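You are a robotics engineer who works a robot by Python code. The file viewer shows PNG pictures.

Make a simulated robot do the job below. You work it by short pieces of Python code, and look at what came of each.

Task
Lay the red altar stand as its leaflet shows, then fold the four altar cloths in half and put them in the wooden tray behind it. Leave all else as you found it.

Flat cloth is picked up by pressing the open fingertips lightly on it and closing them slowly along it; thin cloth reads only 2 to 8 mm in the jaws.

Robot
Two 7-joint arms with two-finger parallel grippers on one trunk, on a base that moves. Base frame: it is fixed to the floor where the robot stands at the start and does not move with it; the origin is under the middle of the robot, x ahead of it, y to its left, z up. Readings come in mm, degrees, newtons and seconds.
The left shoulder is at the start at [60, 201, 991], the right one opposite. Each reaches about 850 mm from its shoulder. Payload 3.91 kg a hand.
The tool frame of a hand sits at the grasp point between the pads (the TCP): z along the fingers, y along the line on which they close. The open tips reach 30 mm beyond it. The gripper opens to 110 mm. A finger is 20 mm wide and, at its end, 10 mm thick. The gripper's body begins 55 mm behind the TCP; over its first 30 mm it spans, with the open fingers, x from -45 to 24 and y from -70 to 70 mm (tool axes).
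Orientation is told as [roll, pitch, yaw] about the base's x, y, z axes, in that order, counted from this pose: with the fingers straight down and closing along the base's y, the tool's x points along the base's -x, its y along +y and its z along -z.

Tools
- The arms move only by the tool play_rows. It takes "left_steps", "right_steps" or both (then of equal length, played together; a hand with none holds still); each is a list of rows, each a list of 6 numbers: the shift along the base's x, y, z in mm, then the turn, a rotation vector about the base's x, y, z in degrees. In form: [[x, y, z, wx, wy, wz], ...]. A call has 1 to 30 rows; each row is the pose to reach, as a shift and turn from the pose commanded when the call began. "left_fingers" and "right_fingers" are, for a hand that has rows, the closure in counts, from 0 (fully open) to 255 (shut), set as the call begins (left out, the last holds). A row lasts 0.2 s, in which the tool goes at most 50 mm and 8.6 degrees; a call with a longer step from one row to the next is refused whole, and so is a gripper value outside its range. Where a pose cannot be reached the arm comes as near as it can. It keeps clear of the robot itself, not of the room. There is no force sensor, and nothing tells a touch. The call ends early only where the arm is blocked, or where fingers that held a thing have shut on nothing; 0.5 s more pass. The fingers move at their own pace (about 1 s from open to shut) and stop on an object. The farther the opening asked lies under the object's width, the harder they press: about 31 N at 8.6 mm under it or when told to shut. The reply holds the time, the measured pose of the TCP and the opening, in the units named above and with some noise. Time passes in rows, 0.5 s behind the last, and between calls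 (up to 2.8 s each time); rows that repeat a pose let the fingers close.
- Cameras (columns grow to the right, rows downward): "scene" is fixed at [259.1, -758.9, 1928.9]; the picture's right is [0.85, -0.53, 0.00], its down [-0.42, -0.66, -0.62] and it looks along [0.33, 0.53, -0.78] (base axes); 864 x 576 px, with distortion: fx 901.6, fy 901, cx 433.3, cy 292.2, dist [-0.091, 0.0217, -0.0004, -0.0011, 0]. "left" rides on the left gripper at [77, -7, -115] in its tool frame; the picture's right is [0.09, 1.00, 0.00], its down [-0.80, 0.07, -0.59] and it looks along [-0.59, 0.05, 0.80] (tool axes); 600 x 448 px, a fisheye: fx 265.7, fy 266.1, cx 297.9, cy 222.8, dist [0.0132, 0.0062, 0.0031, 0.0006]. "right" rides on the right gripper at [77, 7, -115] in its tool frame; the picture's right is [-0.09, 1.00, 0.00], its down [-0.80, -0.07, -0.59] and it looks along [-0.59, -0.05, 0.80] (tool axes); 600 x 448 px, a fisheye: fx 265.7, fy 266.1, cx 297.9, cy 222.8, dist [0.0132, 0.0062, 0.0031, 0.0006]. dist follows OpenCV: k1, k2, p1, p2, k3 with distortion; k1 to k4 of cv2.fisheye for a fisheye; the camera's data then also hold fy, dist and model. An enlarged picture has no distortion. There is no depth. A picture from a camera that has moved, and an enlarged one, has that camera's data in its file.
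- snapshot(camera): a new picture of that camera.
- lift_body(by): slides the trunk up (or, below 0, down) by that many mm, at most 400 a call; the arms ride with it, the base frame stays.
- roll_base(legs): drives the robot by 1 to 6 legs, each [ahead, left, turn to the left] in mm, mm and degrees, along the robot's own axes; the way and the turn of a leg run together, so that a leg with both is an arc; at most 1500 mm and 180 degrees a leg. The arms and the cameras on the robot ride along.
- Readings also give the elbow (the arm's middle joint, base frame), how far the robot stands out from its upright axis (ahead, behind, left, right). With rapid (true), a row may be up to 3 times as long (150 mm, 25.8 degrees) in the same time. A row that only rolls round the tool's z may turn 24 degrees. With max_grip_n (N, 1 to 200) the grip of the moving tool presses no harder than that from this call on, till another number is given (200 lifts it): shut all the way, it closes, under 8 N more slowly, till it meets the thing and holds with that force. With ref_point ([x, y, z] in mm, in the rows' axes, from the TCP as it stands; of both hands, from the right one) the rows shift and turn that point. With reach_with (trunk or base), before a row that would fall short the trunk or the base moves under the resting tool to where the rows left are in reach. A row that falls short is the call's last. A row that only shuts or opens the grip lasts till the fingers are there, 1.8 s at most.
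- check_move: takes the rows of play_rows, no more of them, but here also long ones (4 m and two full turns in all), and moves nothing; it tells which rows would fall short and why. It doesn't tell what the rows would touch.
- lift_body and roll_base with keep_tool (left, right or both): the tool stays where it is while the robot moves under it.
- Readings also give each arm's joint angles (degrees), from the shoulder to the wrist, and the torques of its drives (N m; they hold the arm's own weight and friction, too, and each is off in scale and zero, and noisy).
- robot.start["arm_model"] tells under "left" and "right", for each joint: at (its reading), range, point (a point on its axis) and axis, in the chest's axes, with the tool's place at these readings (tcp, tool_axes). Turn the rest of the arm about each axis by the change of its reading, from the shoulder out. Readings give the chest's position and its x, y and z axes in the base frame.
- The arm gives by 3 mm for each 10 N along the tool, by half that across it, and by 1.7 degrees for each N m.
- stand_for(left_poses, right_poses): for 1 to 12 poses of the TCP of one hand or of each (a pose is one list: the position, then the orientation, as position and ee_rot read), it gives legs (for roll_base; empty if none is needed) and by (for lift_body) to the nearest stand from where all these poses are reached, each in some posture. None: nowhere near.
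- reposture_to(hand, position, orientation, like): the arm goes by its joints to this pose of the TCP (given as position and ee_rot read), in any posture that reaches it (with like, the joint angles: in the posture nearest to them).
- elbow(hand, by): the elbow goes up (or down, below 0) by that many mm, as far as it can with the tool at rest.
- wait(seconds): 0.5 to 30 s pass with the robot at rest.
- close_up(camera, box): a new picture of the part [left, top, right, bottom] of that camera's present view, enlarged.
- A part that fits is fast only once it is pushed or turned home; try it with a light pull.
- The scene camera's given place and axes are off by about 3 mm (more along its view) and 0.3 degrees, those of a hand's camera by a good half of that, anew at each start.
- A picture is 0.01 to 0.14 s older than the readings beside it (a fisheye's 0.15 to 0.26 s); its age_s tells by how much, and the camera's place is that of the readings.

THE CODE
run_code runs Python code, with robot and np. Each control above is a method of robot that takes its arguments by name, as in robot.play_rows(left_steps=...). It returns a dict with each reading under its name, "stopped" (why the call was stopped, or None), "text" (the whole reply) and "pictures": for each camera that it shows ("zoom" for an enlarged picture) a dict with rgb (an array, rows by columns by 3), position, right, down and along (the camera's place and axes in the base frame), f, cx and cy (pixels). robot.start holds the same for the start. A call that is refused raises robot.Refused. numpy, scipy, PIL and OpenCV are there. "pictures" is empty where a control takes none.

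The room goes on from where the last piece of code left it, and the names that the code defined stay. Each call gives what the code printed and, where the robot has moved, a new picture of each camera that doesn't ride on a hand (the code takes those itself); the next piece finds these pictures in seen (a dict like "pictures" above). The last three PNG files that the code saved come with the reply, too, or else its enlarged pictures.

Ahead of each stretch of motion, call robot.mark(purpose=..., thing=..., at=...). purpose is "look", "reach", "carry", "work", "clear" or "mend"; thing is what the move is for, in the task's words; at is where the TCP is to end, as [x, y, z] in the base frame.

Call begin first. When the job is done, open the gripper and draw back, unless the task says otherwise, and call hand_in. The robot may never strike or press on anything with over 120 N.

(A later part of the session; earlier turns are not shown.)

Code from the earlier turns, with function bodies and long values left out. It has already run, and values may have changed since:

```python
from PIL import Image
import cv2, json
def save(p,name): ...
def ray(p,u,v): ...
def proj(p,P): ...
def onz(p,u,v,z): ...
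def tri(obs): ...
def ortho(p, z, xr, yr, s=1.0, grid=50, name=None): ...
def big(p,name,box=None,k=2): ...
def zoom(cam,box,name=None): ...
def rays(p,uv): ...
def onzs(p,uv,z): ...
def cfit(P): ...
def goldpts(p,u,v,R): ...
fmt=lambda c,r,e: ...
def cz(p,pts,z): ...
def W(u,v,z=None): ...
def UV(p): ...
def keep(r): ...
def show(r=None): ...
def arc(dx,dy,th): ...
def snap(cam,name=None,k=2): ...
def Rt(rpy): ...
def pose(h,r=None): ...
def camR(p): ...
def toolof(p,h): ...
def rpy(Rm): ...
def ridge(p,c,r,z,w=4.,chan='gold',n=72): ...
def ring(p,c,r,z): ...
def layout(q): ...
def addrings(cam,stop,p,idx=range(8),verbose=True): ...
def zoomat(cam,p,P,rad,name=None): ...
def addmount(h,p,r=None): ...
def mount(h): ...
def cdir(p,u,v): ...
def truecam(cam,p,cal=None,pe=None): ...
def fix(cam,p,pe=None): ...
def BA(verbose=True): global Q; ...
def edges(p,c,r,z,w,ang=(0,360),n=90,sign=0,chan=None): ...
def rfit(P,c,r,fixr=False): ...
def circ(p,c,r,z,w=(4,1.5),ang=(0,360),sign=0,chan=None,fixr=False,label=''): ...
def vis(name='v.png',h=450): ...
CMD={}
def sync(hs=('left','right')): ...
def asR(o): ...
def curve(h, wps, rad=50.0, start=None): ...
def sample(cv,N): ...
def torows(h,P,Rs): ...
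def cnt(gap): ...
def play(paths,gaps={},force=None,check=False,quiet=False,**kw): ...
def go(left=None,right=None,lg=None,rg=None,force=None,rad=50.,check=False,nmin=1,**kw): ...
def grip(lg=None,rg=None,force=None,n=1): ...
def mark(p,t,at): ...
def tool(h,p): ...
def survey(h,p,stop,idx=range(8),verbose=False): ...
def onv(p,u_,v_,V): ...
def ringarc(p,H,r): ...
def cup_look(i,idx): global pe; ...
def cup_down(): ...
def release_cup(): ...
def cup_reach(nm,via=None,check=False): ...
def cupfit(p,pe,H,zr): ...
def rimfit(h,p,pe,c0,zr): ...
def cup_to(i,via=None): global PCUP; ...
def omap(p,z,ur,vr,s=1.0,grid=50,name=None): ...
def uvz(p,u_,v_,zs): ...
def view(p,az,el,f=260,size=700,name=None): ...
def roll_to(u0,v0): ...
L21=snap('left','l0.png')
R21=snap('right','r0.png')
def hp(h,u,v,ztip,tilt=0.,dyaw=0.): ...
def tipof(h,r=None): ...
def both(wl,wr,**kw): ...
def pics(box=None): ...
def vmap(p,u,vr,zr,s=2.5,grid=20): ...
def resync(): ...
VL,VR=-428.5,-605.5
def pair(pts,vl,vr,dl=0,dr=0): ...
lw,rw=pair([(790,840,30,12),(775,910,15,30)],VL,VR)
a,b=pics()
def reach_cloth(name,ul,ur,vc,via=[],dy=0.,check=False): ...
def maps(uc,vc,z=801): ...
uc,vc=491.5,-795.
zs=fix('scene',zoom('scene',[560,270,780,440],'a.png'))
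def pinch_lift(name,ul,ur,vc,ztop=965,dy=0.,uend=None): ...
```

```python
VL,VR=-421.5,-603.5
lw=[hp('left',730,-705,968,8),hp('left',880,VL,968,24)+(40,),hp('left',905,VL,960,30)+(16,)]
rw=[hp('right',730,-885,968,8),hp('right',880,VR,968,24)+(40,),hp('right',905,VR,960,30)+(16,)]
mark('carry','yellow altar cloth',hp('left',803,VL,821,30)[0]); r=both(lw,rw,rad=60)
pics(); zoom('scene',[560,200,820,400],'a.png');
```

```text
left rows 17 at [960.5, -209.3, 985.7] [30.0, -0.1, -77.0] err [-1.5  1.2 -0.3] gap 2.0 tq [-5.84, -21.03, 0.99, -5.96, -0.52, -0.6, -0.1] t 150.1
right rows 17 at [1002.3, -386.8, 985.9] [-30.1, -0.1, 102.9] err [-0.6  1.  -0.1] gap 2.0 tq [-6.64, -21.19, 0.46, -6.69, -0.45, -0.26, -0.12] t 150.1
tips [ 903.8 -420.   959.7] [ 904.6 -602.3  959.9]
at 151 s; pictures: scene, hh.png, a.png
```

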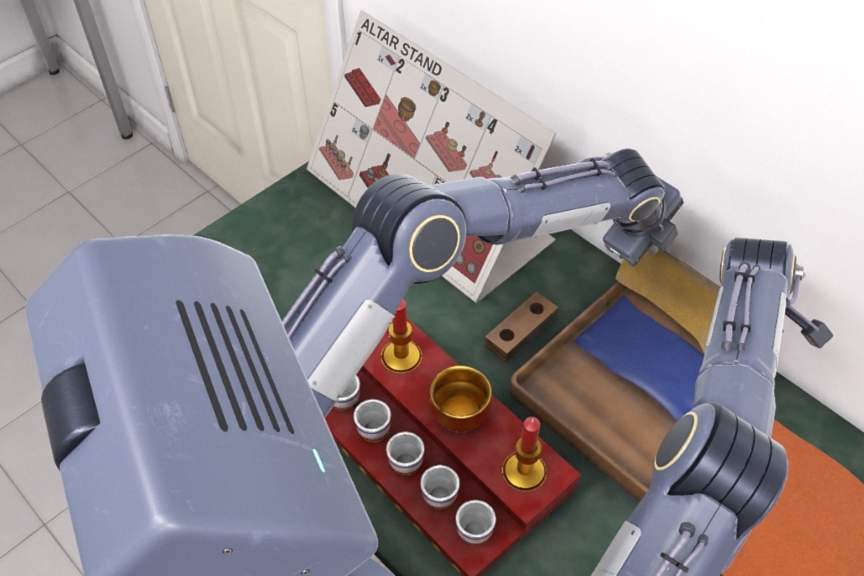

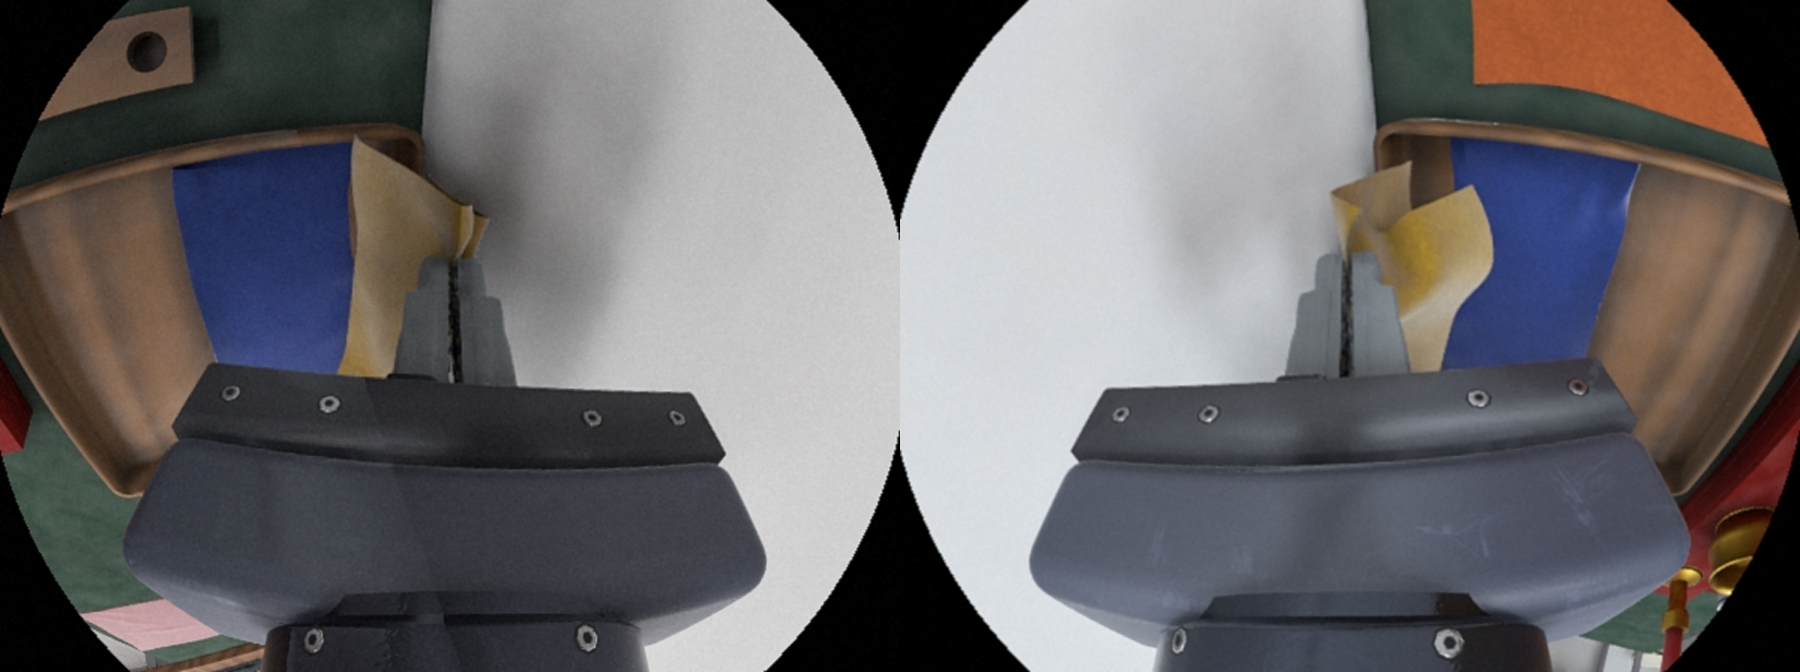

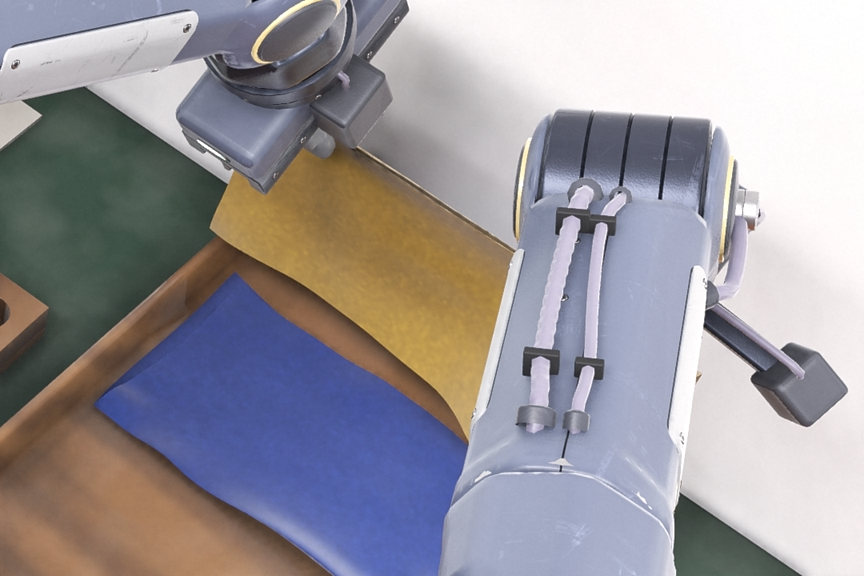

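```python
l2,r2=pair([(862,930,26,24),(825,905,22,18),(750,836,14,18),(720,819,11,14),(690,814,10,12)],VL-1.5,VR-0.5)
both(l2,r2,rad=20,check=True)
mark('carry','yellow altar cloth',l2[-1][0]); r=both(l2,r2,rad=20)
pics(); zoom('scene',[500,260,800,500],'a.png');
```

```text
every row is in reach
left rows 16 at [759.9, -256.9, 843.7] [10.3, -0.1, -76.9] err [-2.5  1.2  0.2] gap 2.0 tq [-4.54, -16.42, 0.95, -3.47, -0.26, 0.18, -0.12] t 155.1
right rows 16 at [801.4, -435.2, 844.1] [-10.2, -0.1, 103.0] err [-1.7 -0.7  0.6] gap 2.0 tq [-4.62, -17.17, 0.84, -4.06, -0.12, 0.38, -0.15] t 155.1
tips [ 688.  -421.3  814.2] [ 688.3 -604.3  814.6]
at 155 s; pictures: scene, hh.png, a.png
```

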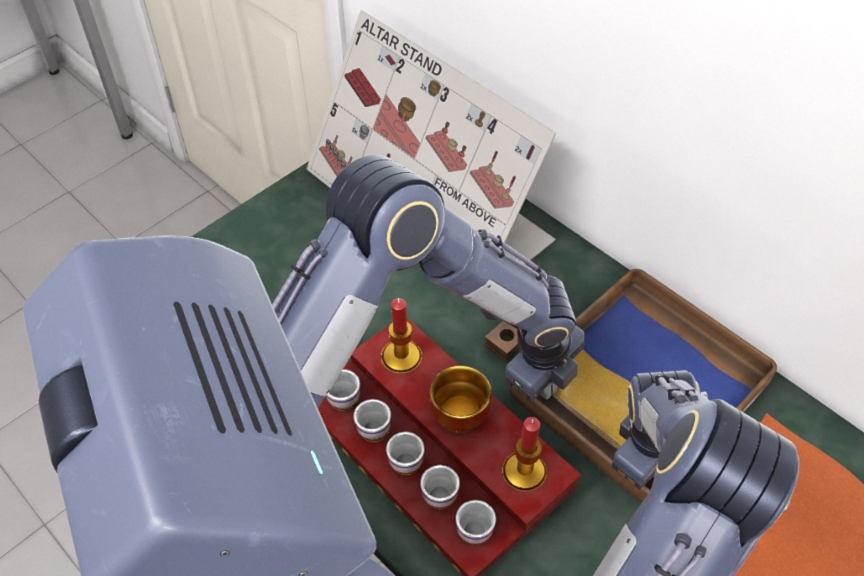

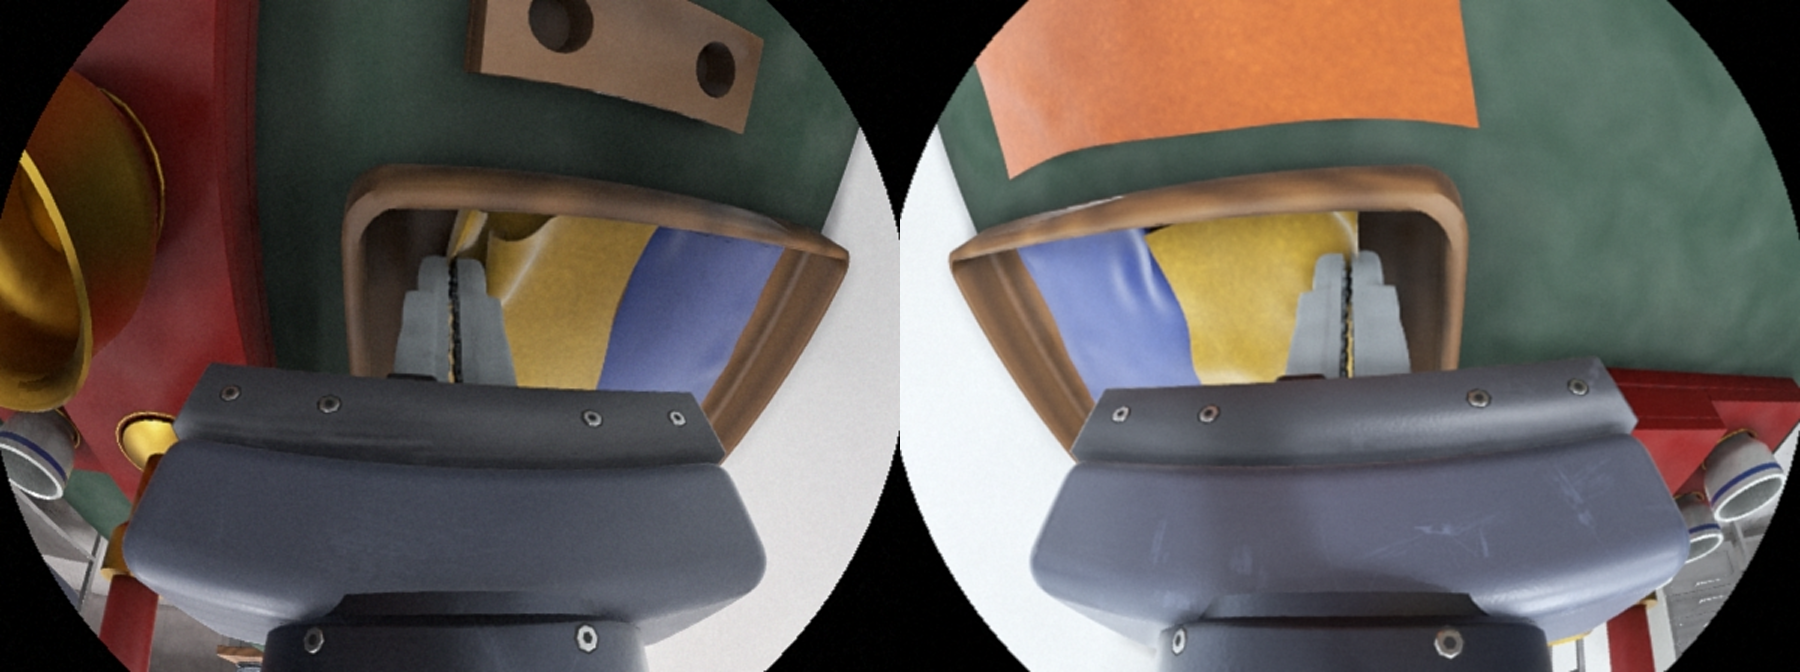

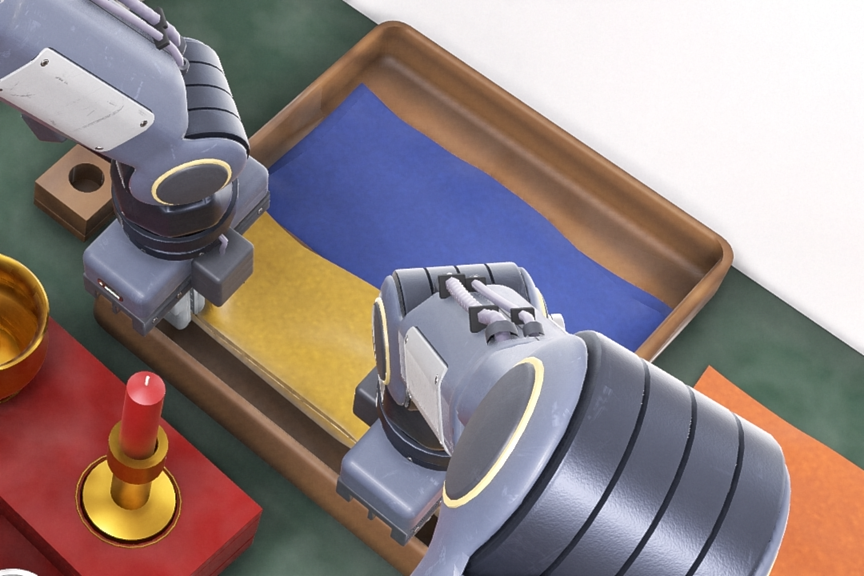

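```python
lw,rw=pair([(687,845,10,12),(735,915,0,30)],VL-1.5,VR-0.5)
mark('clear','yellow altar cloth',lw[-1][0]); grip(lg=20,rg=20); r=both(lw,rw,rad=15)
def traymap():
    a,b=pics(); zs=fix('scene',zoom('scene',[500,260,800,500],'a.png'))
    Image.fromarray(np.hstack([omap(fix('left',a),808,(640,970),(-660,-360),2.0,grid=20),omap(fix('right',b),808,(640,970),(-660,-360),2.0,grid=20),omap(zs,808,(640,970),(-660,-360),2.0,grid=20)])).save('b.png')
traymap(); pics([190,70,400,260]);
```

```text
left rows 1 at [760.7, -258.0, 844.0] [10.2, -0.1, -76.9] err [-1.7  0.1  0.5] gap 20.1 tq [-6.49, -15.59, 1.89, -3.62, -0.05, -0.2, -0.02] t 156.5
right rows 1 at [802.0, -435.3, 843.3] [-9.8, 0.2, 103.0] err [-1.1 -0.8 -0.2] gap 20.1 tq [-6.18, -17.13, 1.79, -4.18, 0.02, -0.18, -0.08] t 156.5
left rows 7 at [809.9, -246.6, 945.6] [0.0, 0.0, -77.1] err [-1.4  0.2  0.6] gap 20.1 tq [-7.04, -17.08, 2.33, -4.87, -0.05, -0.09, -0.04] t 158.4
right rows 7 at [850.9, -424.0, 945.0] [0.2, 0.0, 103.0] err [-1.1 -0.8  0. ] gap 20.1 tq [-7.11, -19.25, 1.97, -5.13, 0.0, -0.13, -0.08] t 158.4
tips [ 733.7 -422.5  915.6] [ 733.6 -604.5  915. ]
at 158 s; pictures: scene, a.png, b.png, zz.png
```

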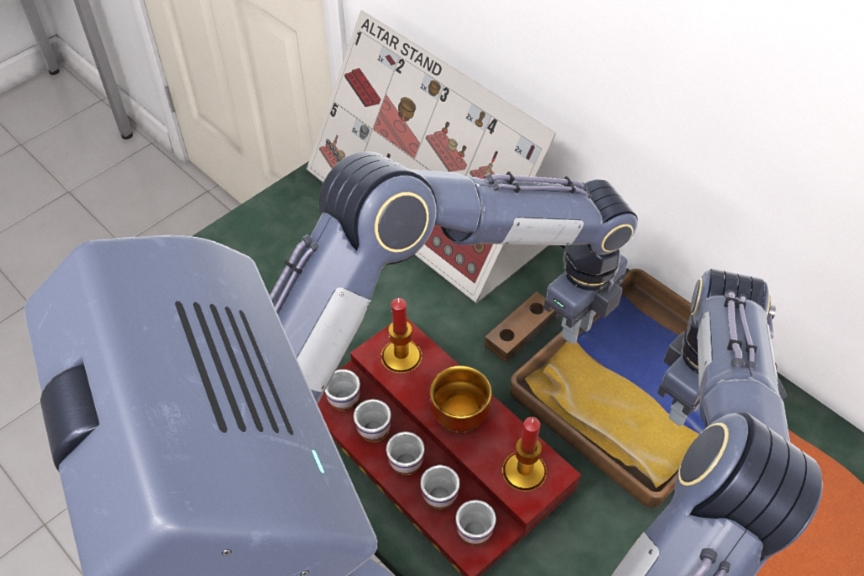

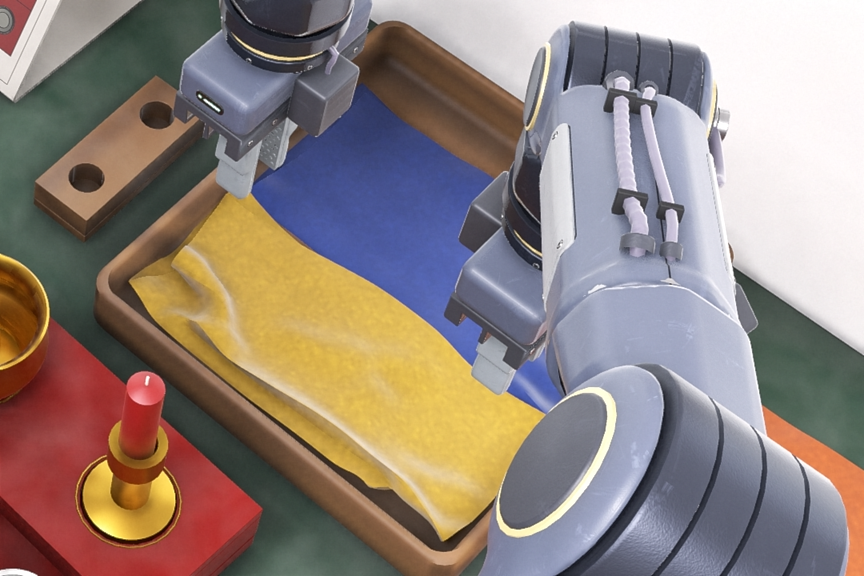

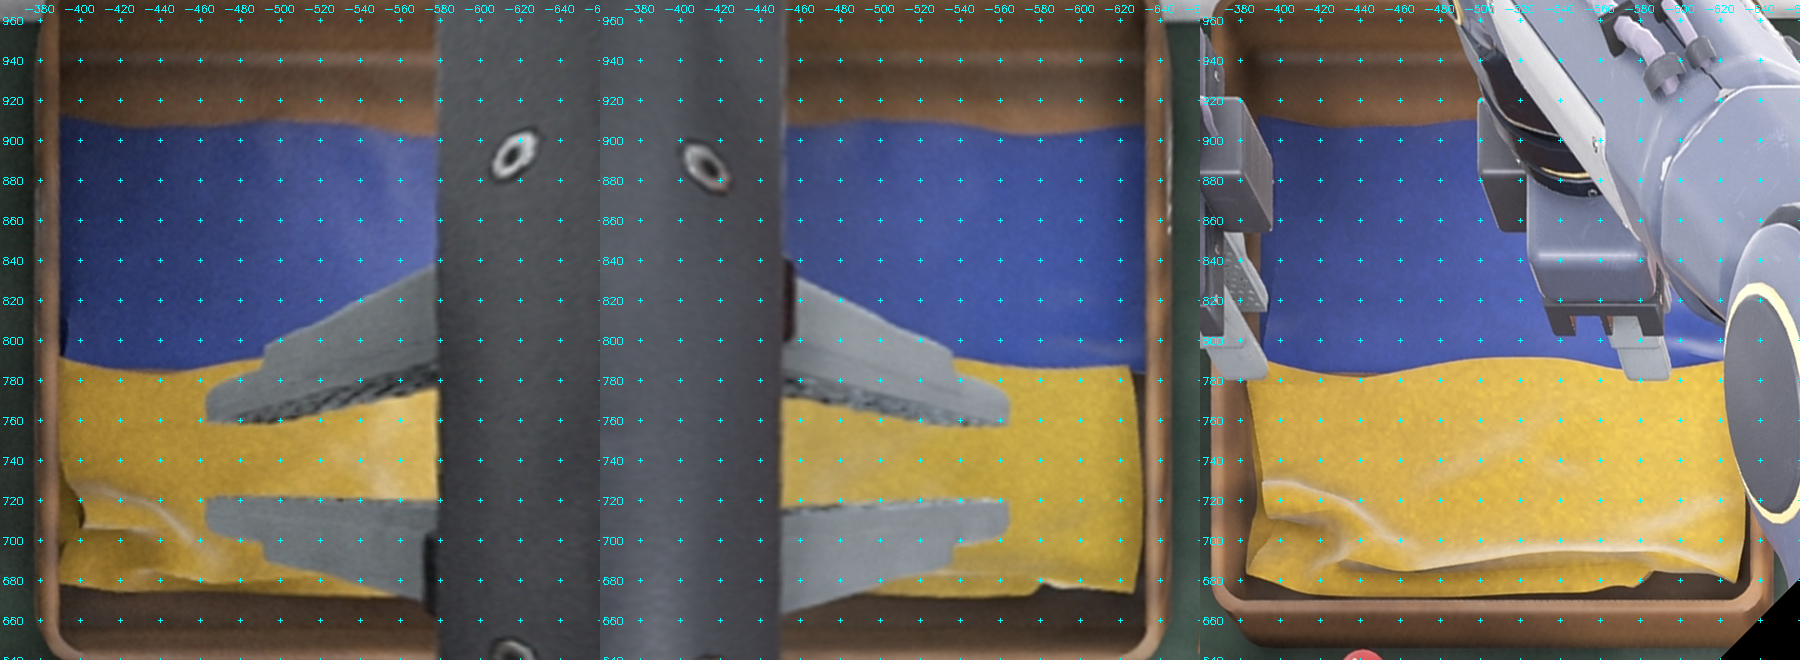

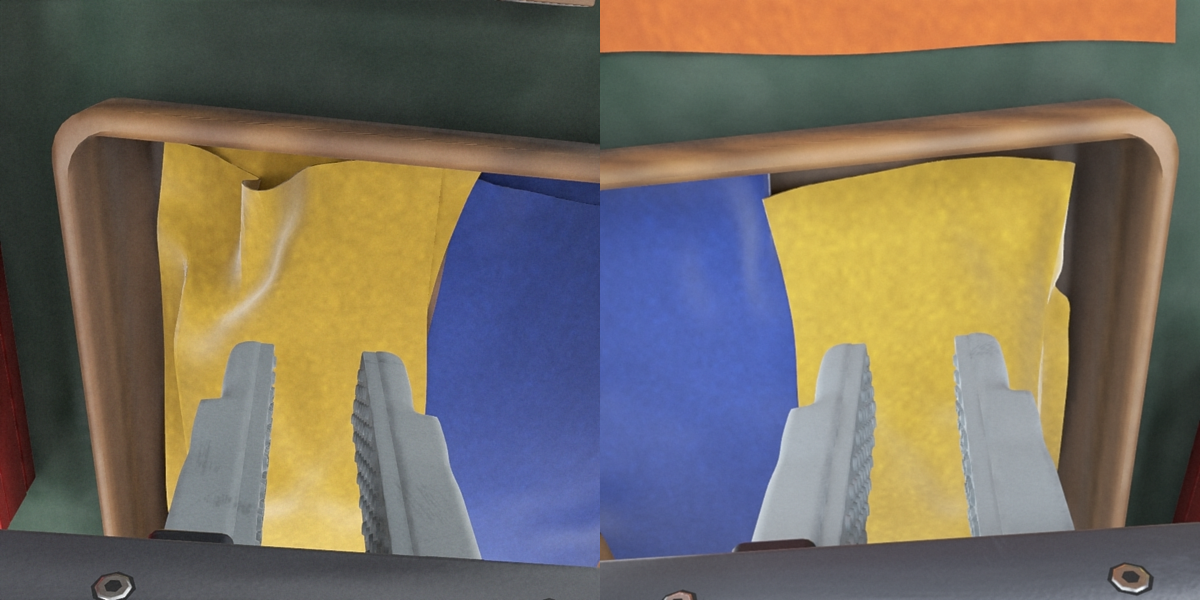

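```python
def enh(im,sig=25,k=4):
    g=im.astype(float); m=cv2.GaussianBlur(g,(0,0),sig); s=cv2.GaussianBlur(g,(0,0),2.0); return np.clip(m+(s-m)*k,0,255).astype(np.uint8)
z1=zoom('right',[235,105,355,200]); z2=fix('scene',zoom('scene',[590,385,710,495]))
Image.fromarray(np.hstack([z1['rgb'].astype(np.uint8),enh(z1['rgb'])])).save('a.png'); Image.fromarray(np.hstack([z2['rgb'].astype(np.uint8),enh(z2['rgb'])])).save('b.png')
```

```text
at 158 s; pictures: a.png, b.png
```

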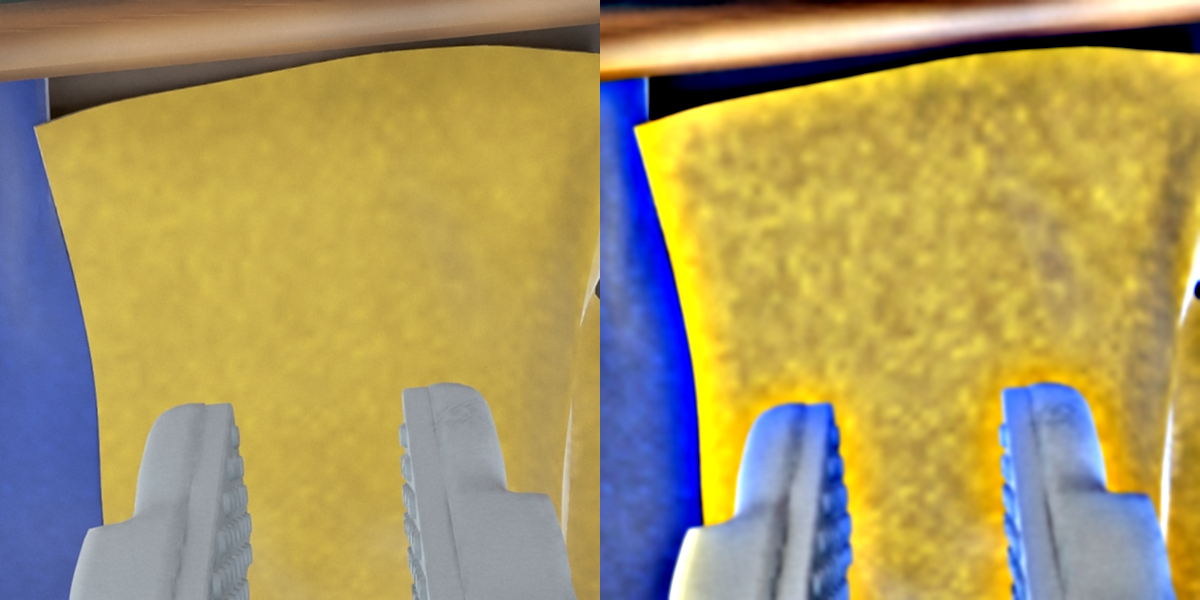

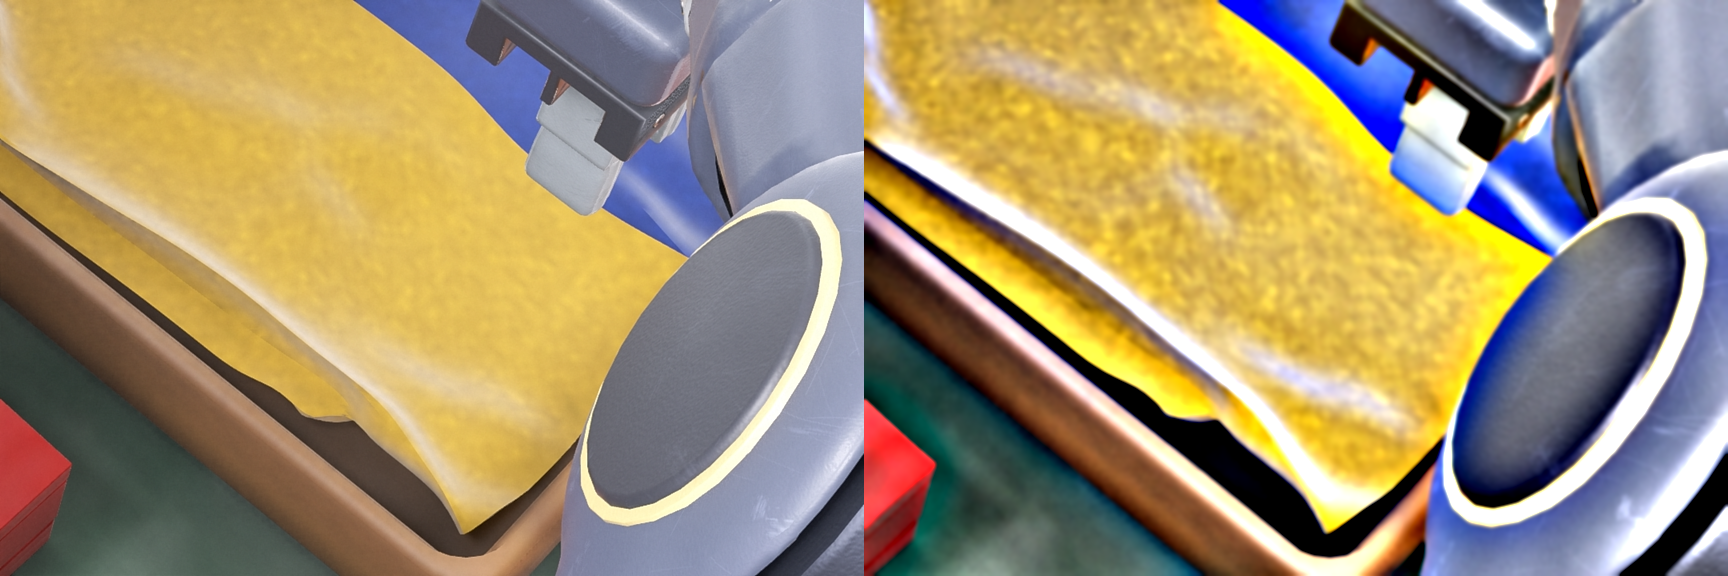

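```python
def fakecam(h,u,v,z,tilt):
    P,Rm=hp(h,u,v,z,tilt); t,M=mount(h); Rc=Rm@M; q=dict(R21 if h=='right' else L21); q.update(position=P+Rm@t,right=Rc[:,0],down=Rc[:,1],along=Rc[:,2]); return fix(h,q)
q=fakecam('right',904.6,-602.3,959.9,30)
for nm,(x,y) in dict(near_corner=(1473,186),far_corner=(1410,161),belly=(1493,262),e2=(1460,305),e3=(1443,365)).items():
    print(nm,[(z,UV(onz(q,(x-900)/1.5,y/1.5,z)).tolist()) for z in (850,860,870)])
q=fakecam('left',903.8,-420,959.7,30)
for nm,(x,y) in dict(near_corner=(355,135),e=(355,260),e2=(340,370)).items():
    print('L',nm,[(z,UV(onz(q,x/1.5,y/1.5,z)).tolist()) for z in (850,860,870)])
```

```text
near_corner [(850, [882.3, -612.1]), (860, [879.9, -615.0]), (870, [877.6, -617.8])]
far_corner [(850, [922.1, -624.0]), (860, [918.1, -626.3]), (870, [914.0, -628.6])]
belly [(850, [866.6, -564.8]), (860, [864.9, -569.7]), (870, [863.3, -574.6])]
e2 [(850, [886.3, -527.7]), (860, [883.8, -534.2]), (870, [881.3, -540.7])]
e3 [(850, [895.5, -469.8]), (860, [892.6, -478.8]), (870, [889.7, -487.8])]
L near_corner [(850, [899.5, -378.0]), (860, [896.3, -376.5]), (870, [893.1, -375.0])]
L e [(850, [899.0, -459.9]), (860, [895.8, -454.8]), (870, [892.6, -449.8])]
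L e2 [(850, [882.2, -550.5]), (860, [879.8, -541.4]), (870, [877.3, -532.4])]
at 158 s; pictures: none, as the robot has not moved
```

```python
mark('reach','orange altar cloth',W(768,-703,830))
r=roll_to(139,-662)
```

```text
leg [ -2.6 -95.3   0. ]
t 159.8 stopped None | L [829.3, -341.3, 945.4] [0.1, 0.1, -77.1] 20.1 | R [870.4, -518.9, 945.1] [0.1, 0.0, 102.9] 20.1 | base [280.7, -612.5, 12.7] chest [283.5, -611.9, 1090.8]
base uv [ 135.7 -659.9] L [ 731.3 -519.1] R [ 731.4 -701.4]
at 160 s; pictures: scene
```

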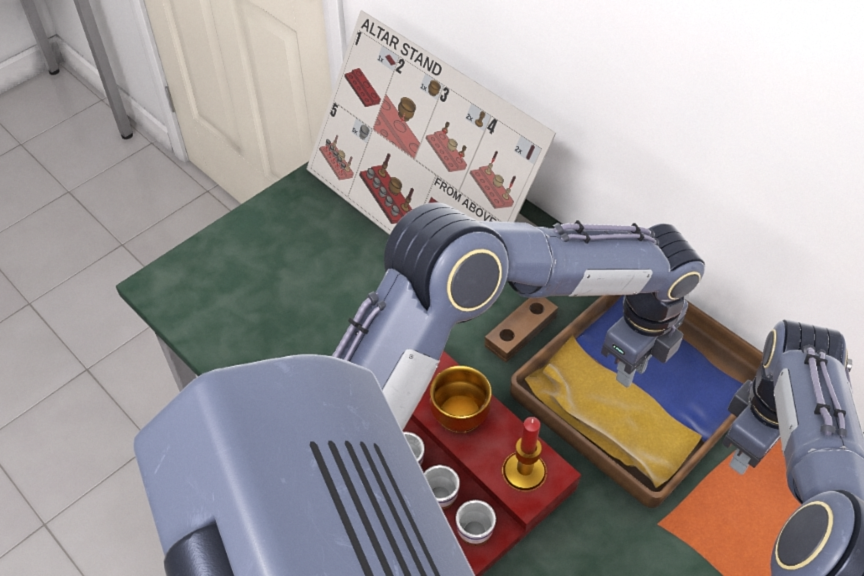

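```python
resync(); print([UV(CMD[h][0]) for h in CMD])
a,b=pics()
Image.fromarray(omap(fix('right',b),799.5,(340,930),(-1000,-630),2.0,grid=20)).save('a.png')
def reach_cloth(name,ul,ur,vc,via=[],dy=0.,check=False,gap=42):
    lw=[hp('left',p[0],p[1]+90,p[2]) for p in via]+[hp('left',ul,vc+90,865,0,dy),hp('left',ul,vc+90,799.7,0,dy)+(14,)]
    rw=[hp('right',p[0],p[1]-90,p[2]) for p in via]+[hp('right',ur,vc-90,865,0,dy),hp('right',ur,vc-90,799.7,0,dy)+(14,)]
    if not check: mark('reach',name,lw[-1][0])
    return both(lw,rw,lg=gap,rg=gap,rad=45,check=check)
reach_cloth('',768.5,760,-793,dy=-2.7,check=True)
reach_cloth('',495,486,-1084,via=[(700,-800,915)],dy=-2.7,check=True)
l2,r2=pair([(880,968,24,40),(910,945,32,16),(905,918,32,14),(803,821,30,12)],-423,-603); both(l2,r2,check=True)
```

```text
[array([ 732.2, -519.6]), array([ 732. , -700.1])]
every row is in reach
every row is in reach
every row is in reach
at 160 s; pictures: scene, hh.png, a.png
```

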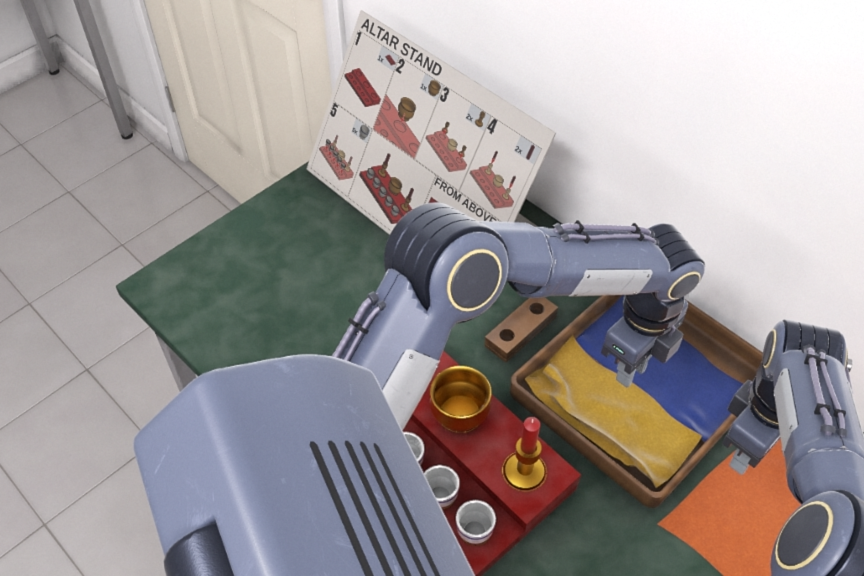

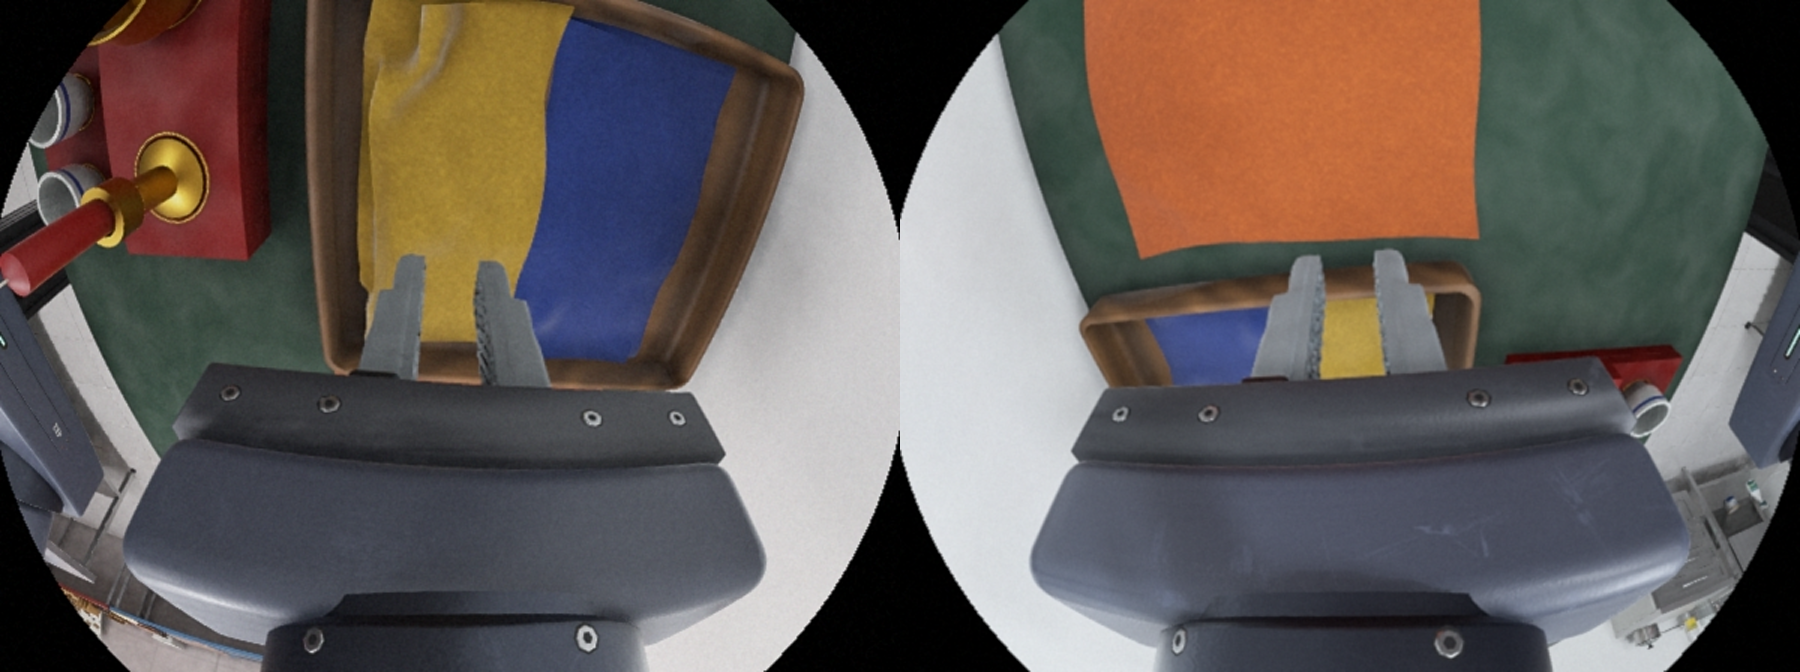

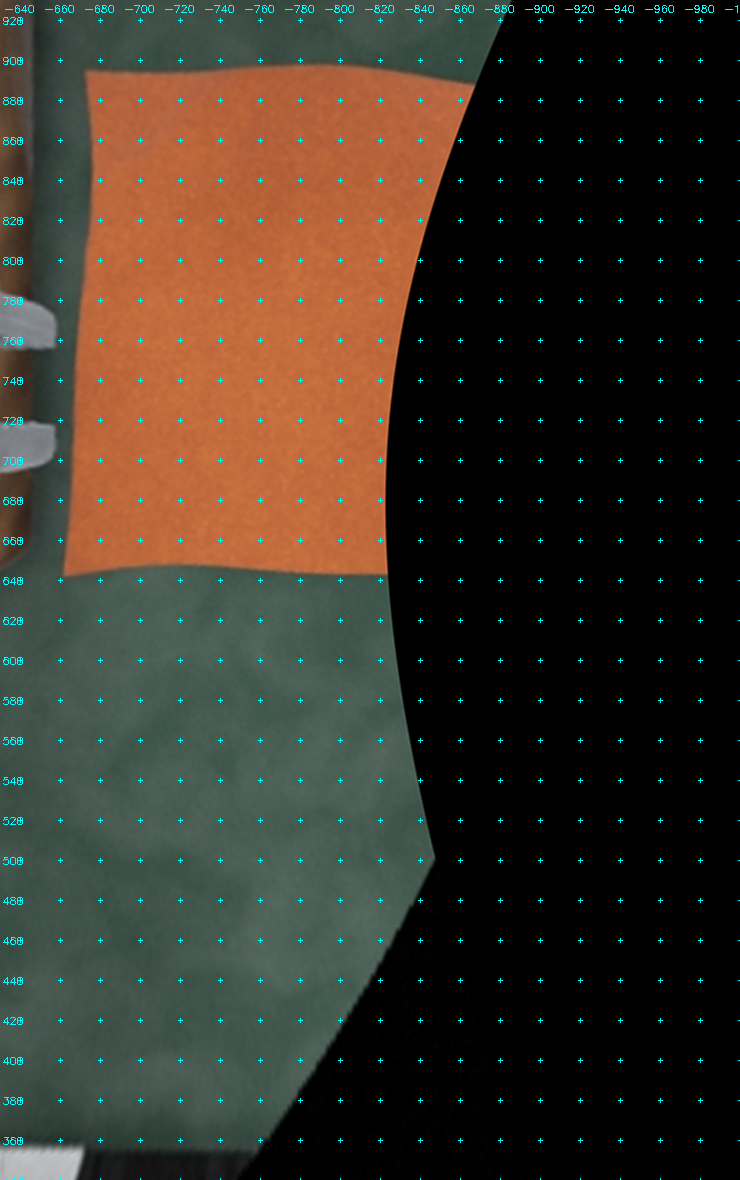

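```python
ul,ur,vc,dy=770.5,762.,-793.5,-2.7
r=reach_cloth('orange altar cloth',ul,ur,vc,dy=dy)
maps(766,vc,799.5)
```

```text
left rows 11 at [908.0, -512.4, 831.2] [-0.2, -0.1, -79.8] err [-1.  -0.3  1.5] gap 42.2 tq [-5.93, -19.26, 1.07, -4.32, -0.2, 0.03, -0.08] t 162.3
right rows 11 at [941.2, -691.2, 832.0] [0.1, -0.1, 100.3] err [-0.  -1.8  2.3] gap 41.8 tq [-5.74, -16.25, 1.26, -4.3, -0.01, -0.24, -0.15] t 162.3
tips [ 769.4 -703.6  801.2] [ 761.5 -885.2  802. ]
at 162 s; pictures: scene, m.png
```

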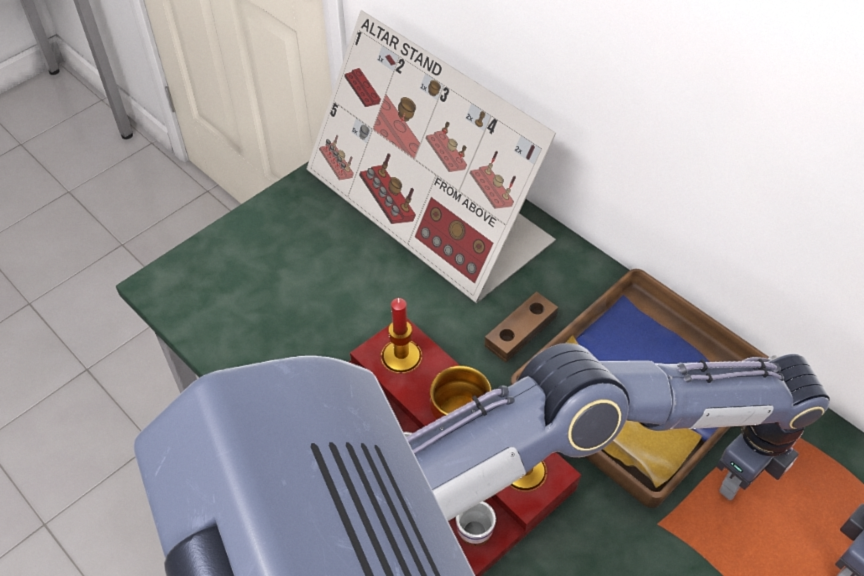

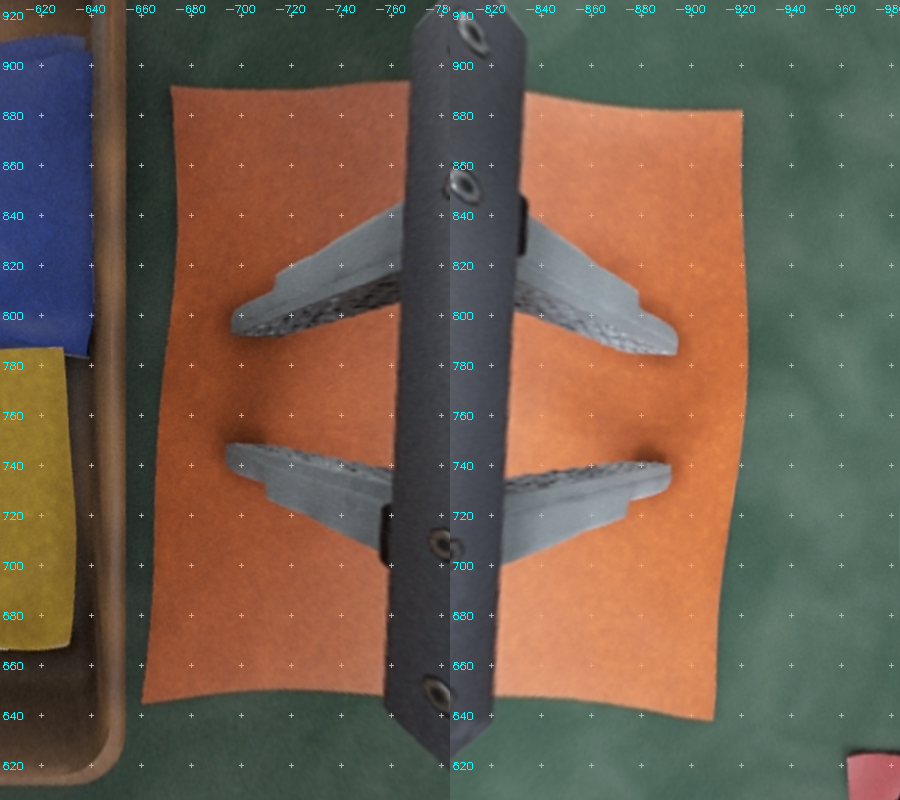

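```python
r=pinch_lift('orange altar cloth',ul,ur,vc,dy=dy)
pics(); pics([215,90,385,260]); zoom('scene',[680,360,864,560],'a.png');
```

```text
left rows 1 at [907.8, -512.5, 831.1] [-0.1, 0.1, -79.7] err [-1.2 -0.4  1.4] gap 2.0 tq [-6.62, -19.55, 1.32, -4.6, -0.1, -0.22, -0.08] t 165.7
right rows 1 at [941.0, -691.3, 832.0] [-0.1, -0.2, 100.3] err [-0.2 -1.9  2.3] gap 2.0 tq [-6.14, -17.26, 1.57, -3.27, 0.08, 0.13, -0.1] t 165.7
left rows 12 at [903.1, -513.6, 994.6] [0.2, 0.0, -77.0] err [-2.   0.5 -0.4] gap 2.0 tq [-6.9, -20.79, 1.58, -5.32, -0.02, -0.14, -0.04] t 169.2
right rows 12 at [945.4, -689.5, 994.6] [0.3, -0.2, 102.8] err [ 0.3 -2.  -0.4] gap 2.0 tq [-6.95, -18.83, 2.14, -5.71, 0.06, -0.08, -0.13] t 169.2
[ 764.5 -703.6  964.6] [ 765.9 -884.4  964.6]
at 170 s; pictures: scene, hh.png, zz.png, a.png
```

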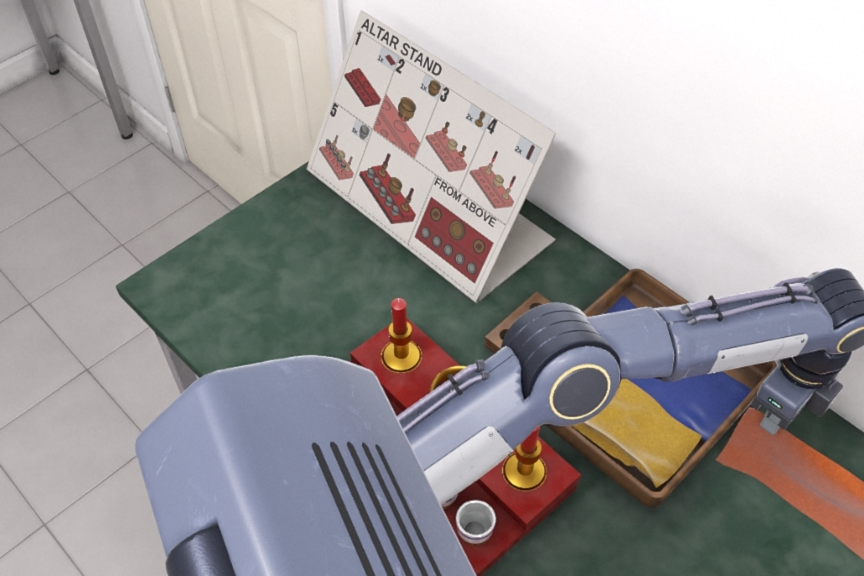

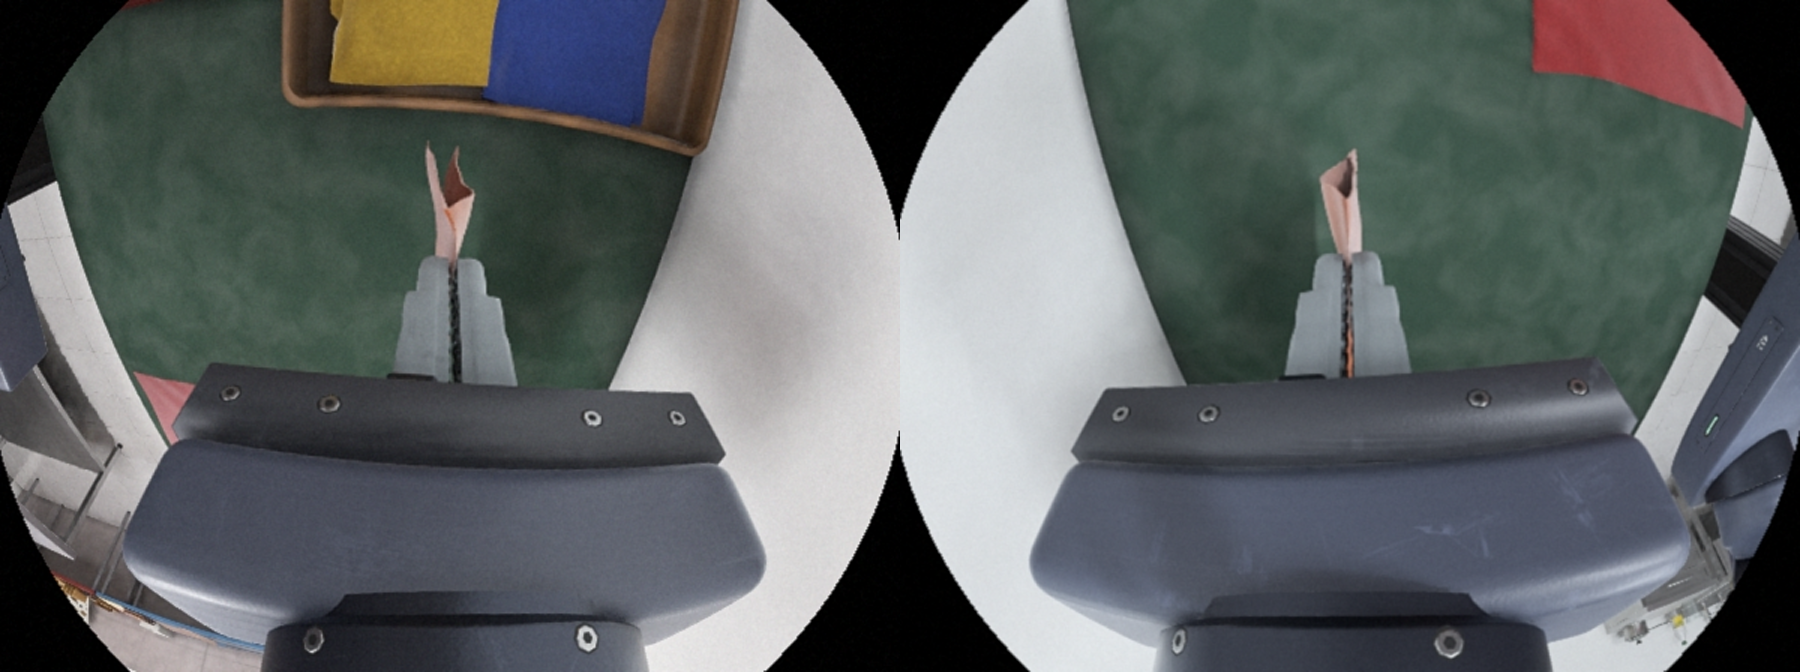

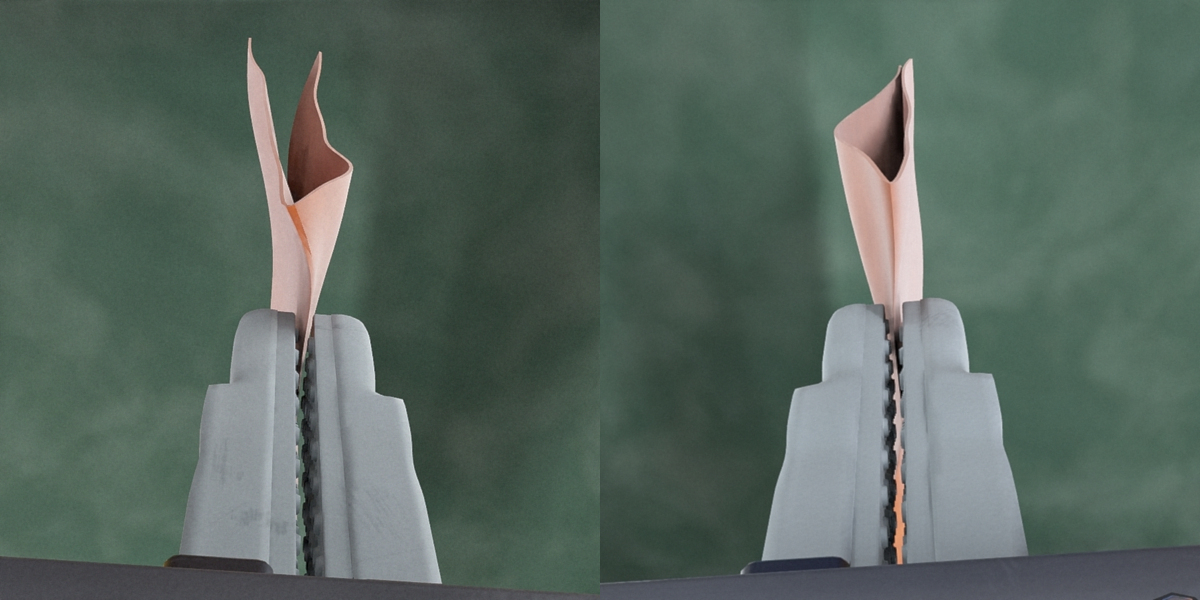

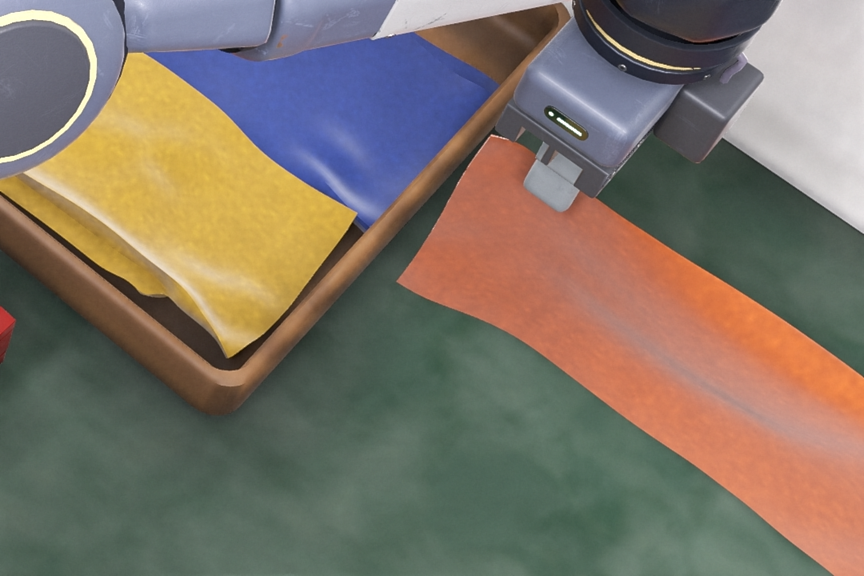

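```python
VL,VR=-421.,-600.
lw,rw=pair([(880,970,24,40),(917,944,30,16)],VL,VR)
l2,r2=pair([(910,919,30,14),(887,906,30,16),(823,838,30,16),(806,821,30,12)],VL,VR)
both(lw+l2,rw+r2,check=True,rad=25)
mark('carry','orange altar cloth',l2[-1][0]); r=both(lw,rw,rad=25)
pics();
```

```text
right hand would fall short: row 10, 11, 12 (row 10: joint 4 at its end (1 is at the shoulder); short by 7.0 mm and 1.0 degrees; another posture of the arm reaches the last pose; with reach_with the robot looks for a place from which the rows are in reach)
left rows 12 at [964.1, -208.8, 976.6] [28.2, 0.0, -77.0] err [-9.5 -1.5  6.6] gap 2.0 tq [-7.88, -20.83, 1.62, -5.44, -0.14, -0.77, -0.03] t 173.1
right rows 12 at [993.1, -387.1, 986.5] [-26.4, -0.2, 103.1] err [-20.8  -5.4  16.5] gap 2.0 tq [-7.68, -23.11, -0.12, -6.35, -0.17, -0.46, -0.11] t 173.1
tips [ 906.6 -420.3  950.2] [ 893.9 -600.5  959.6]
at 173 s; pictures: scene, hh.png
```

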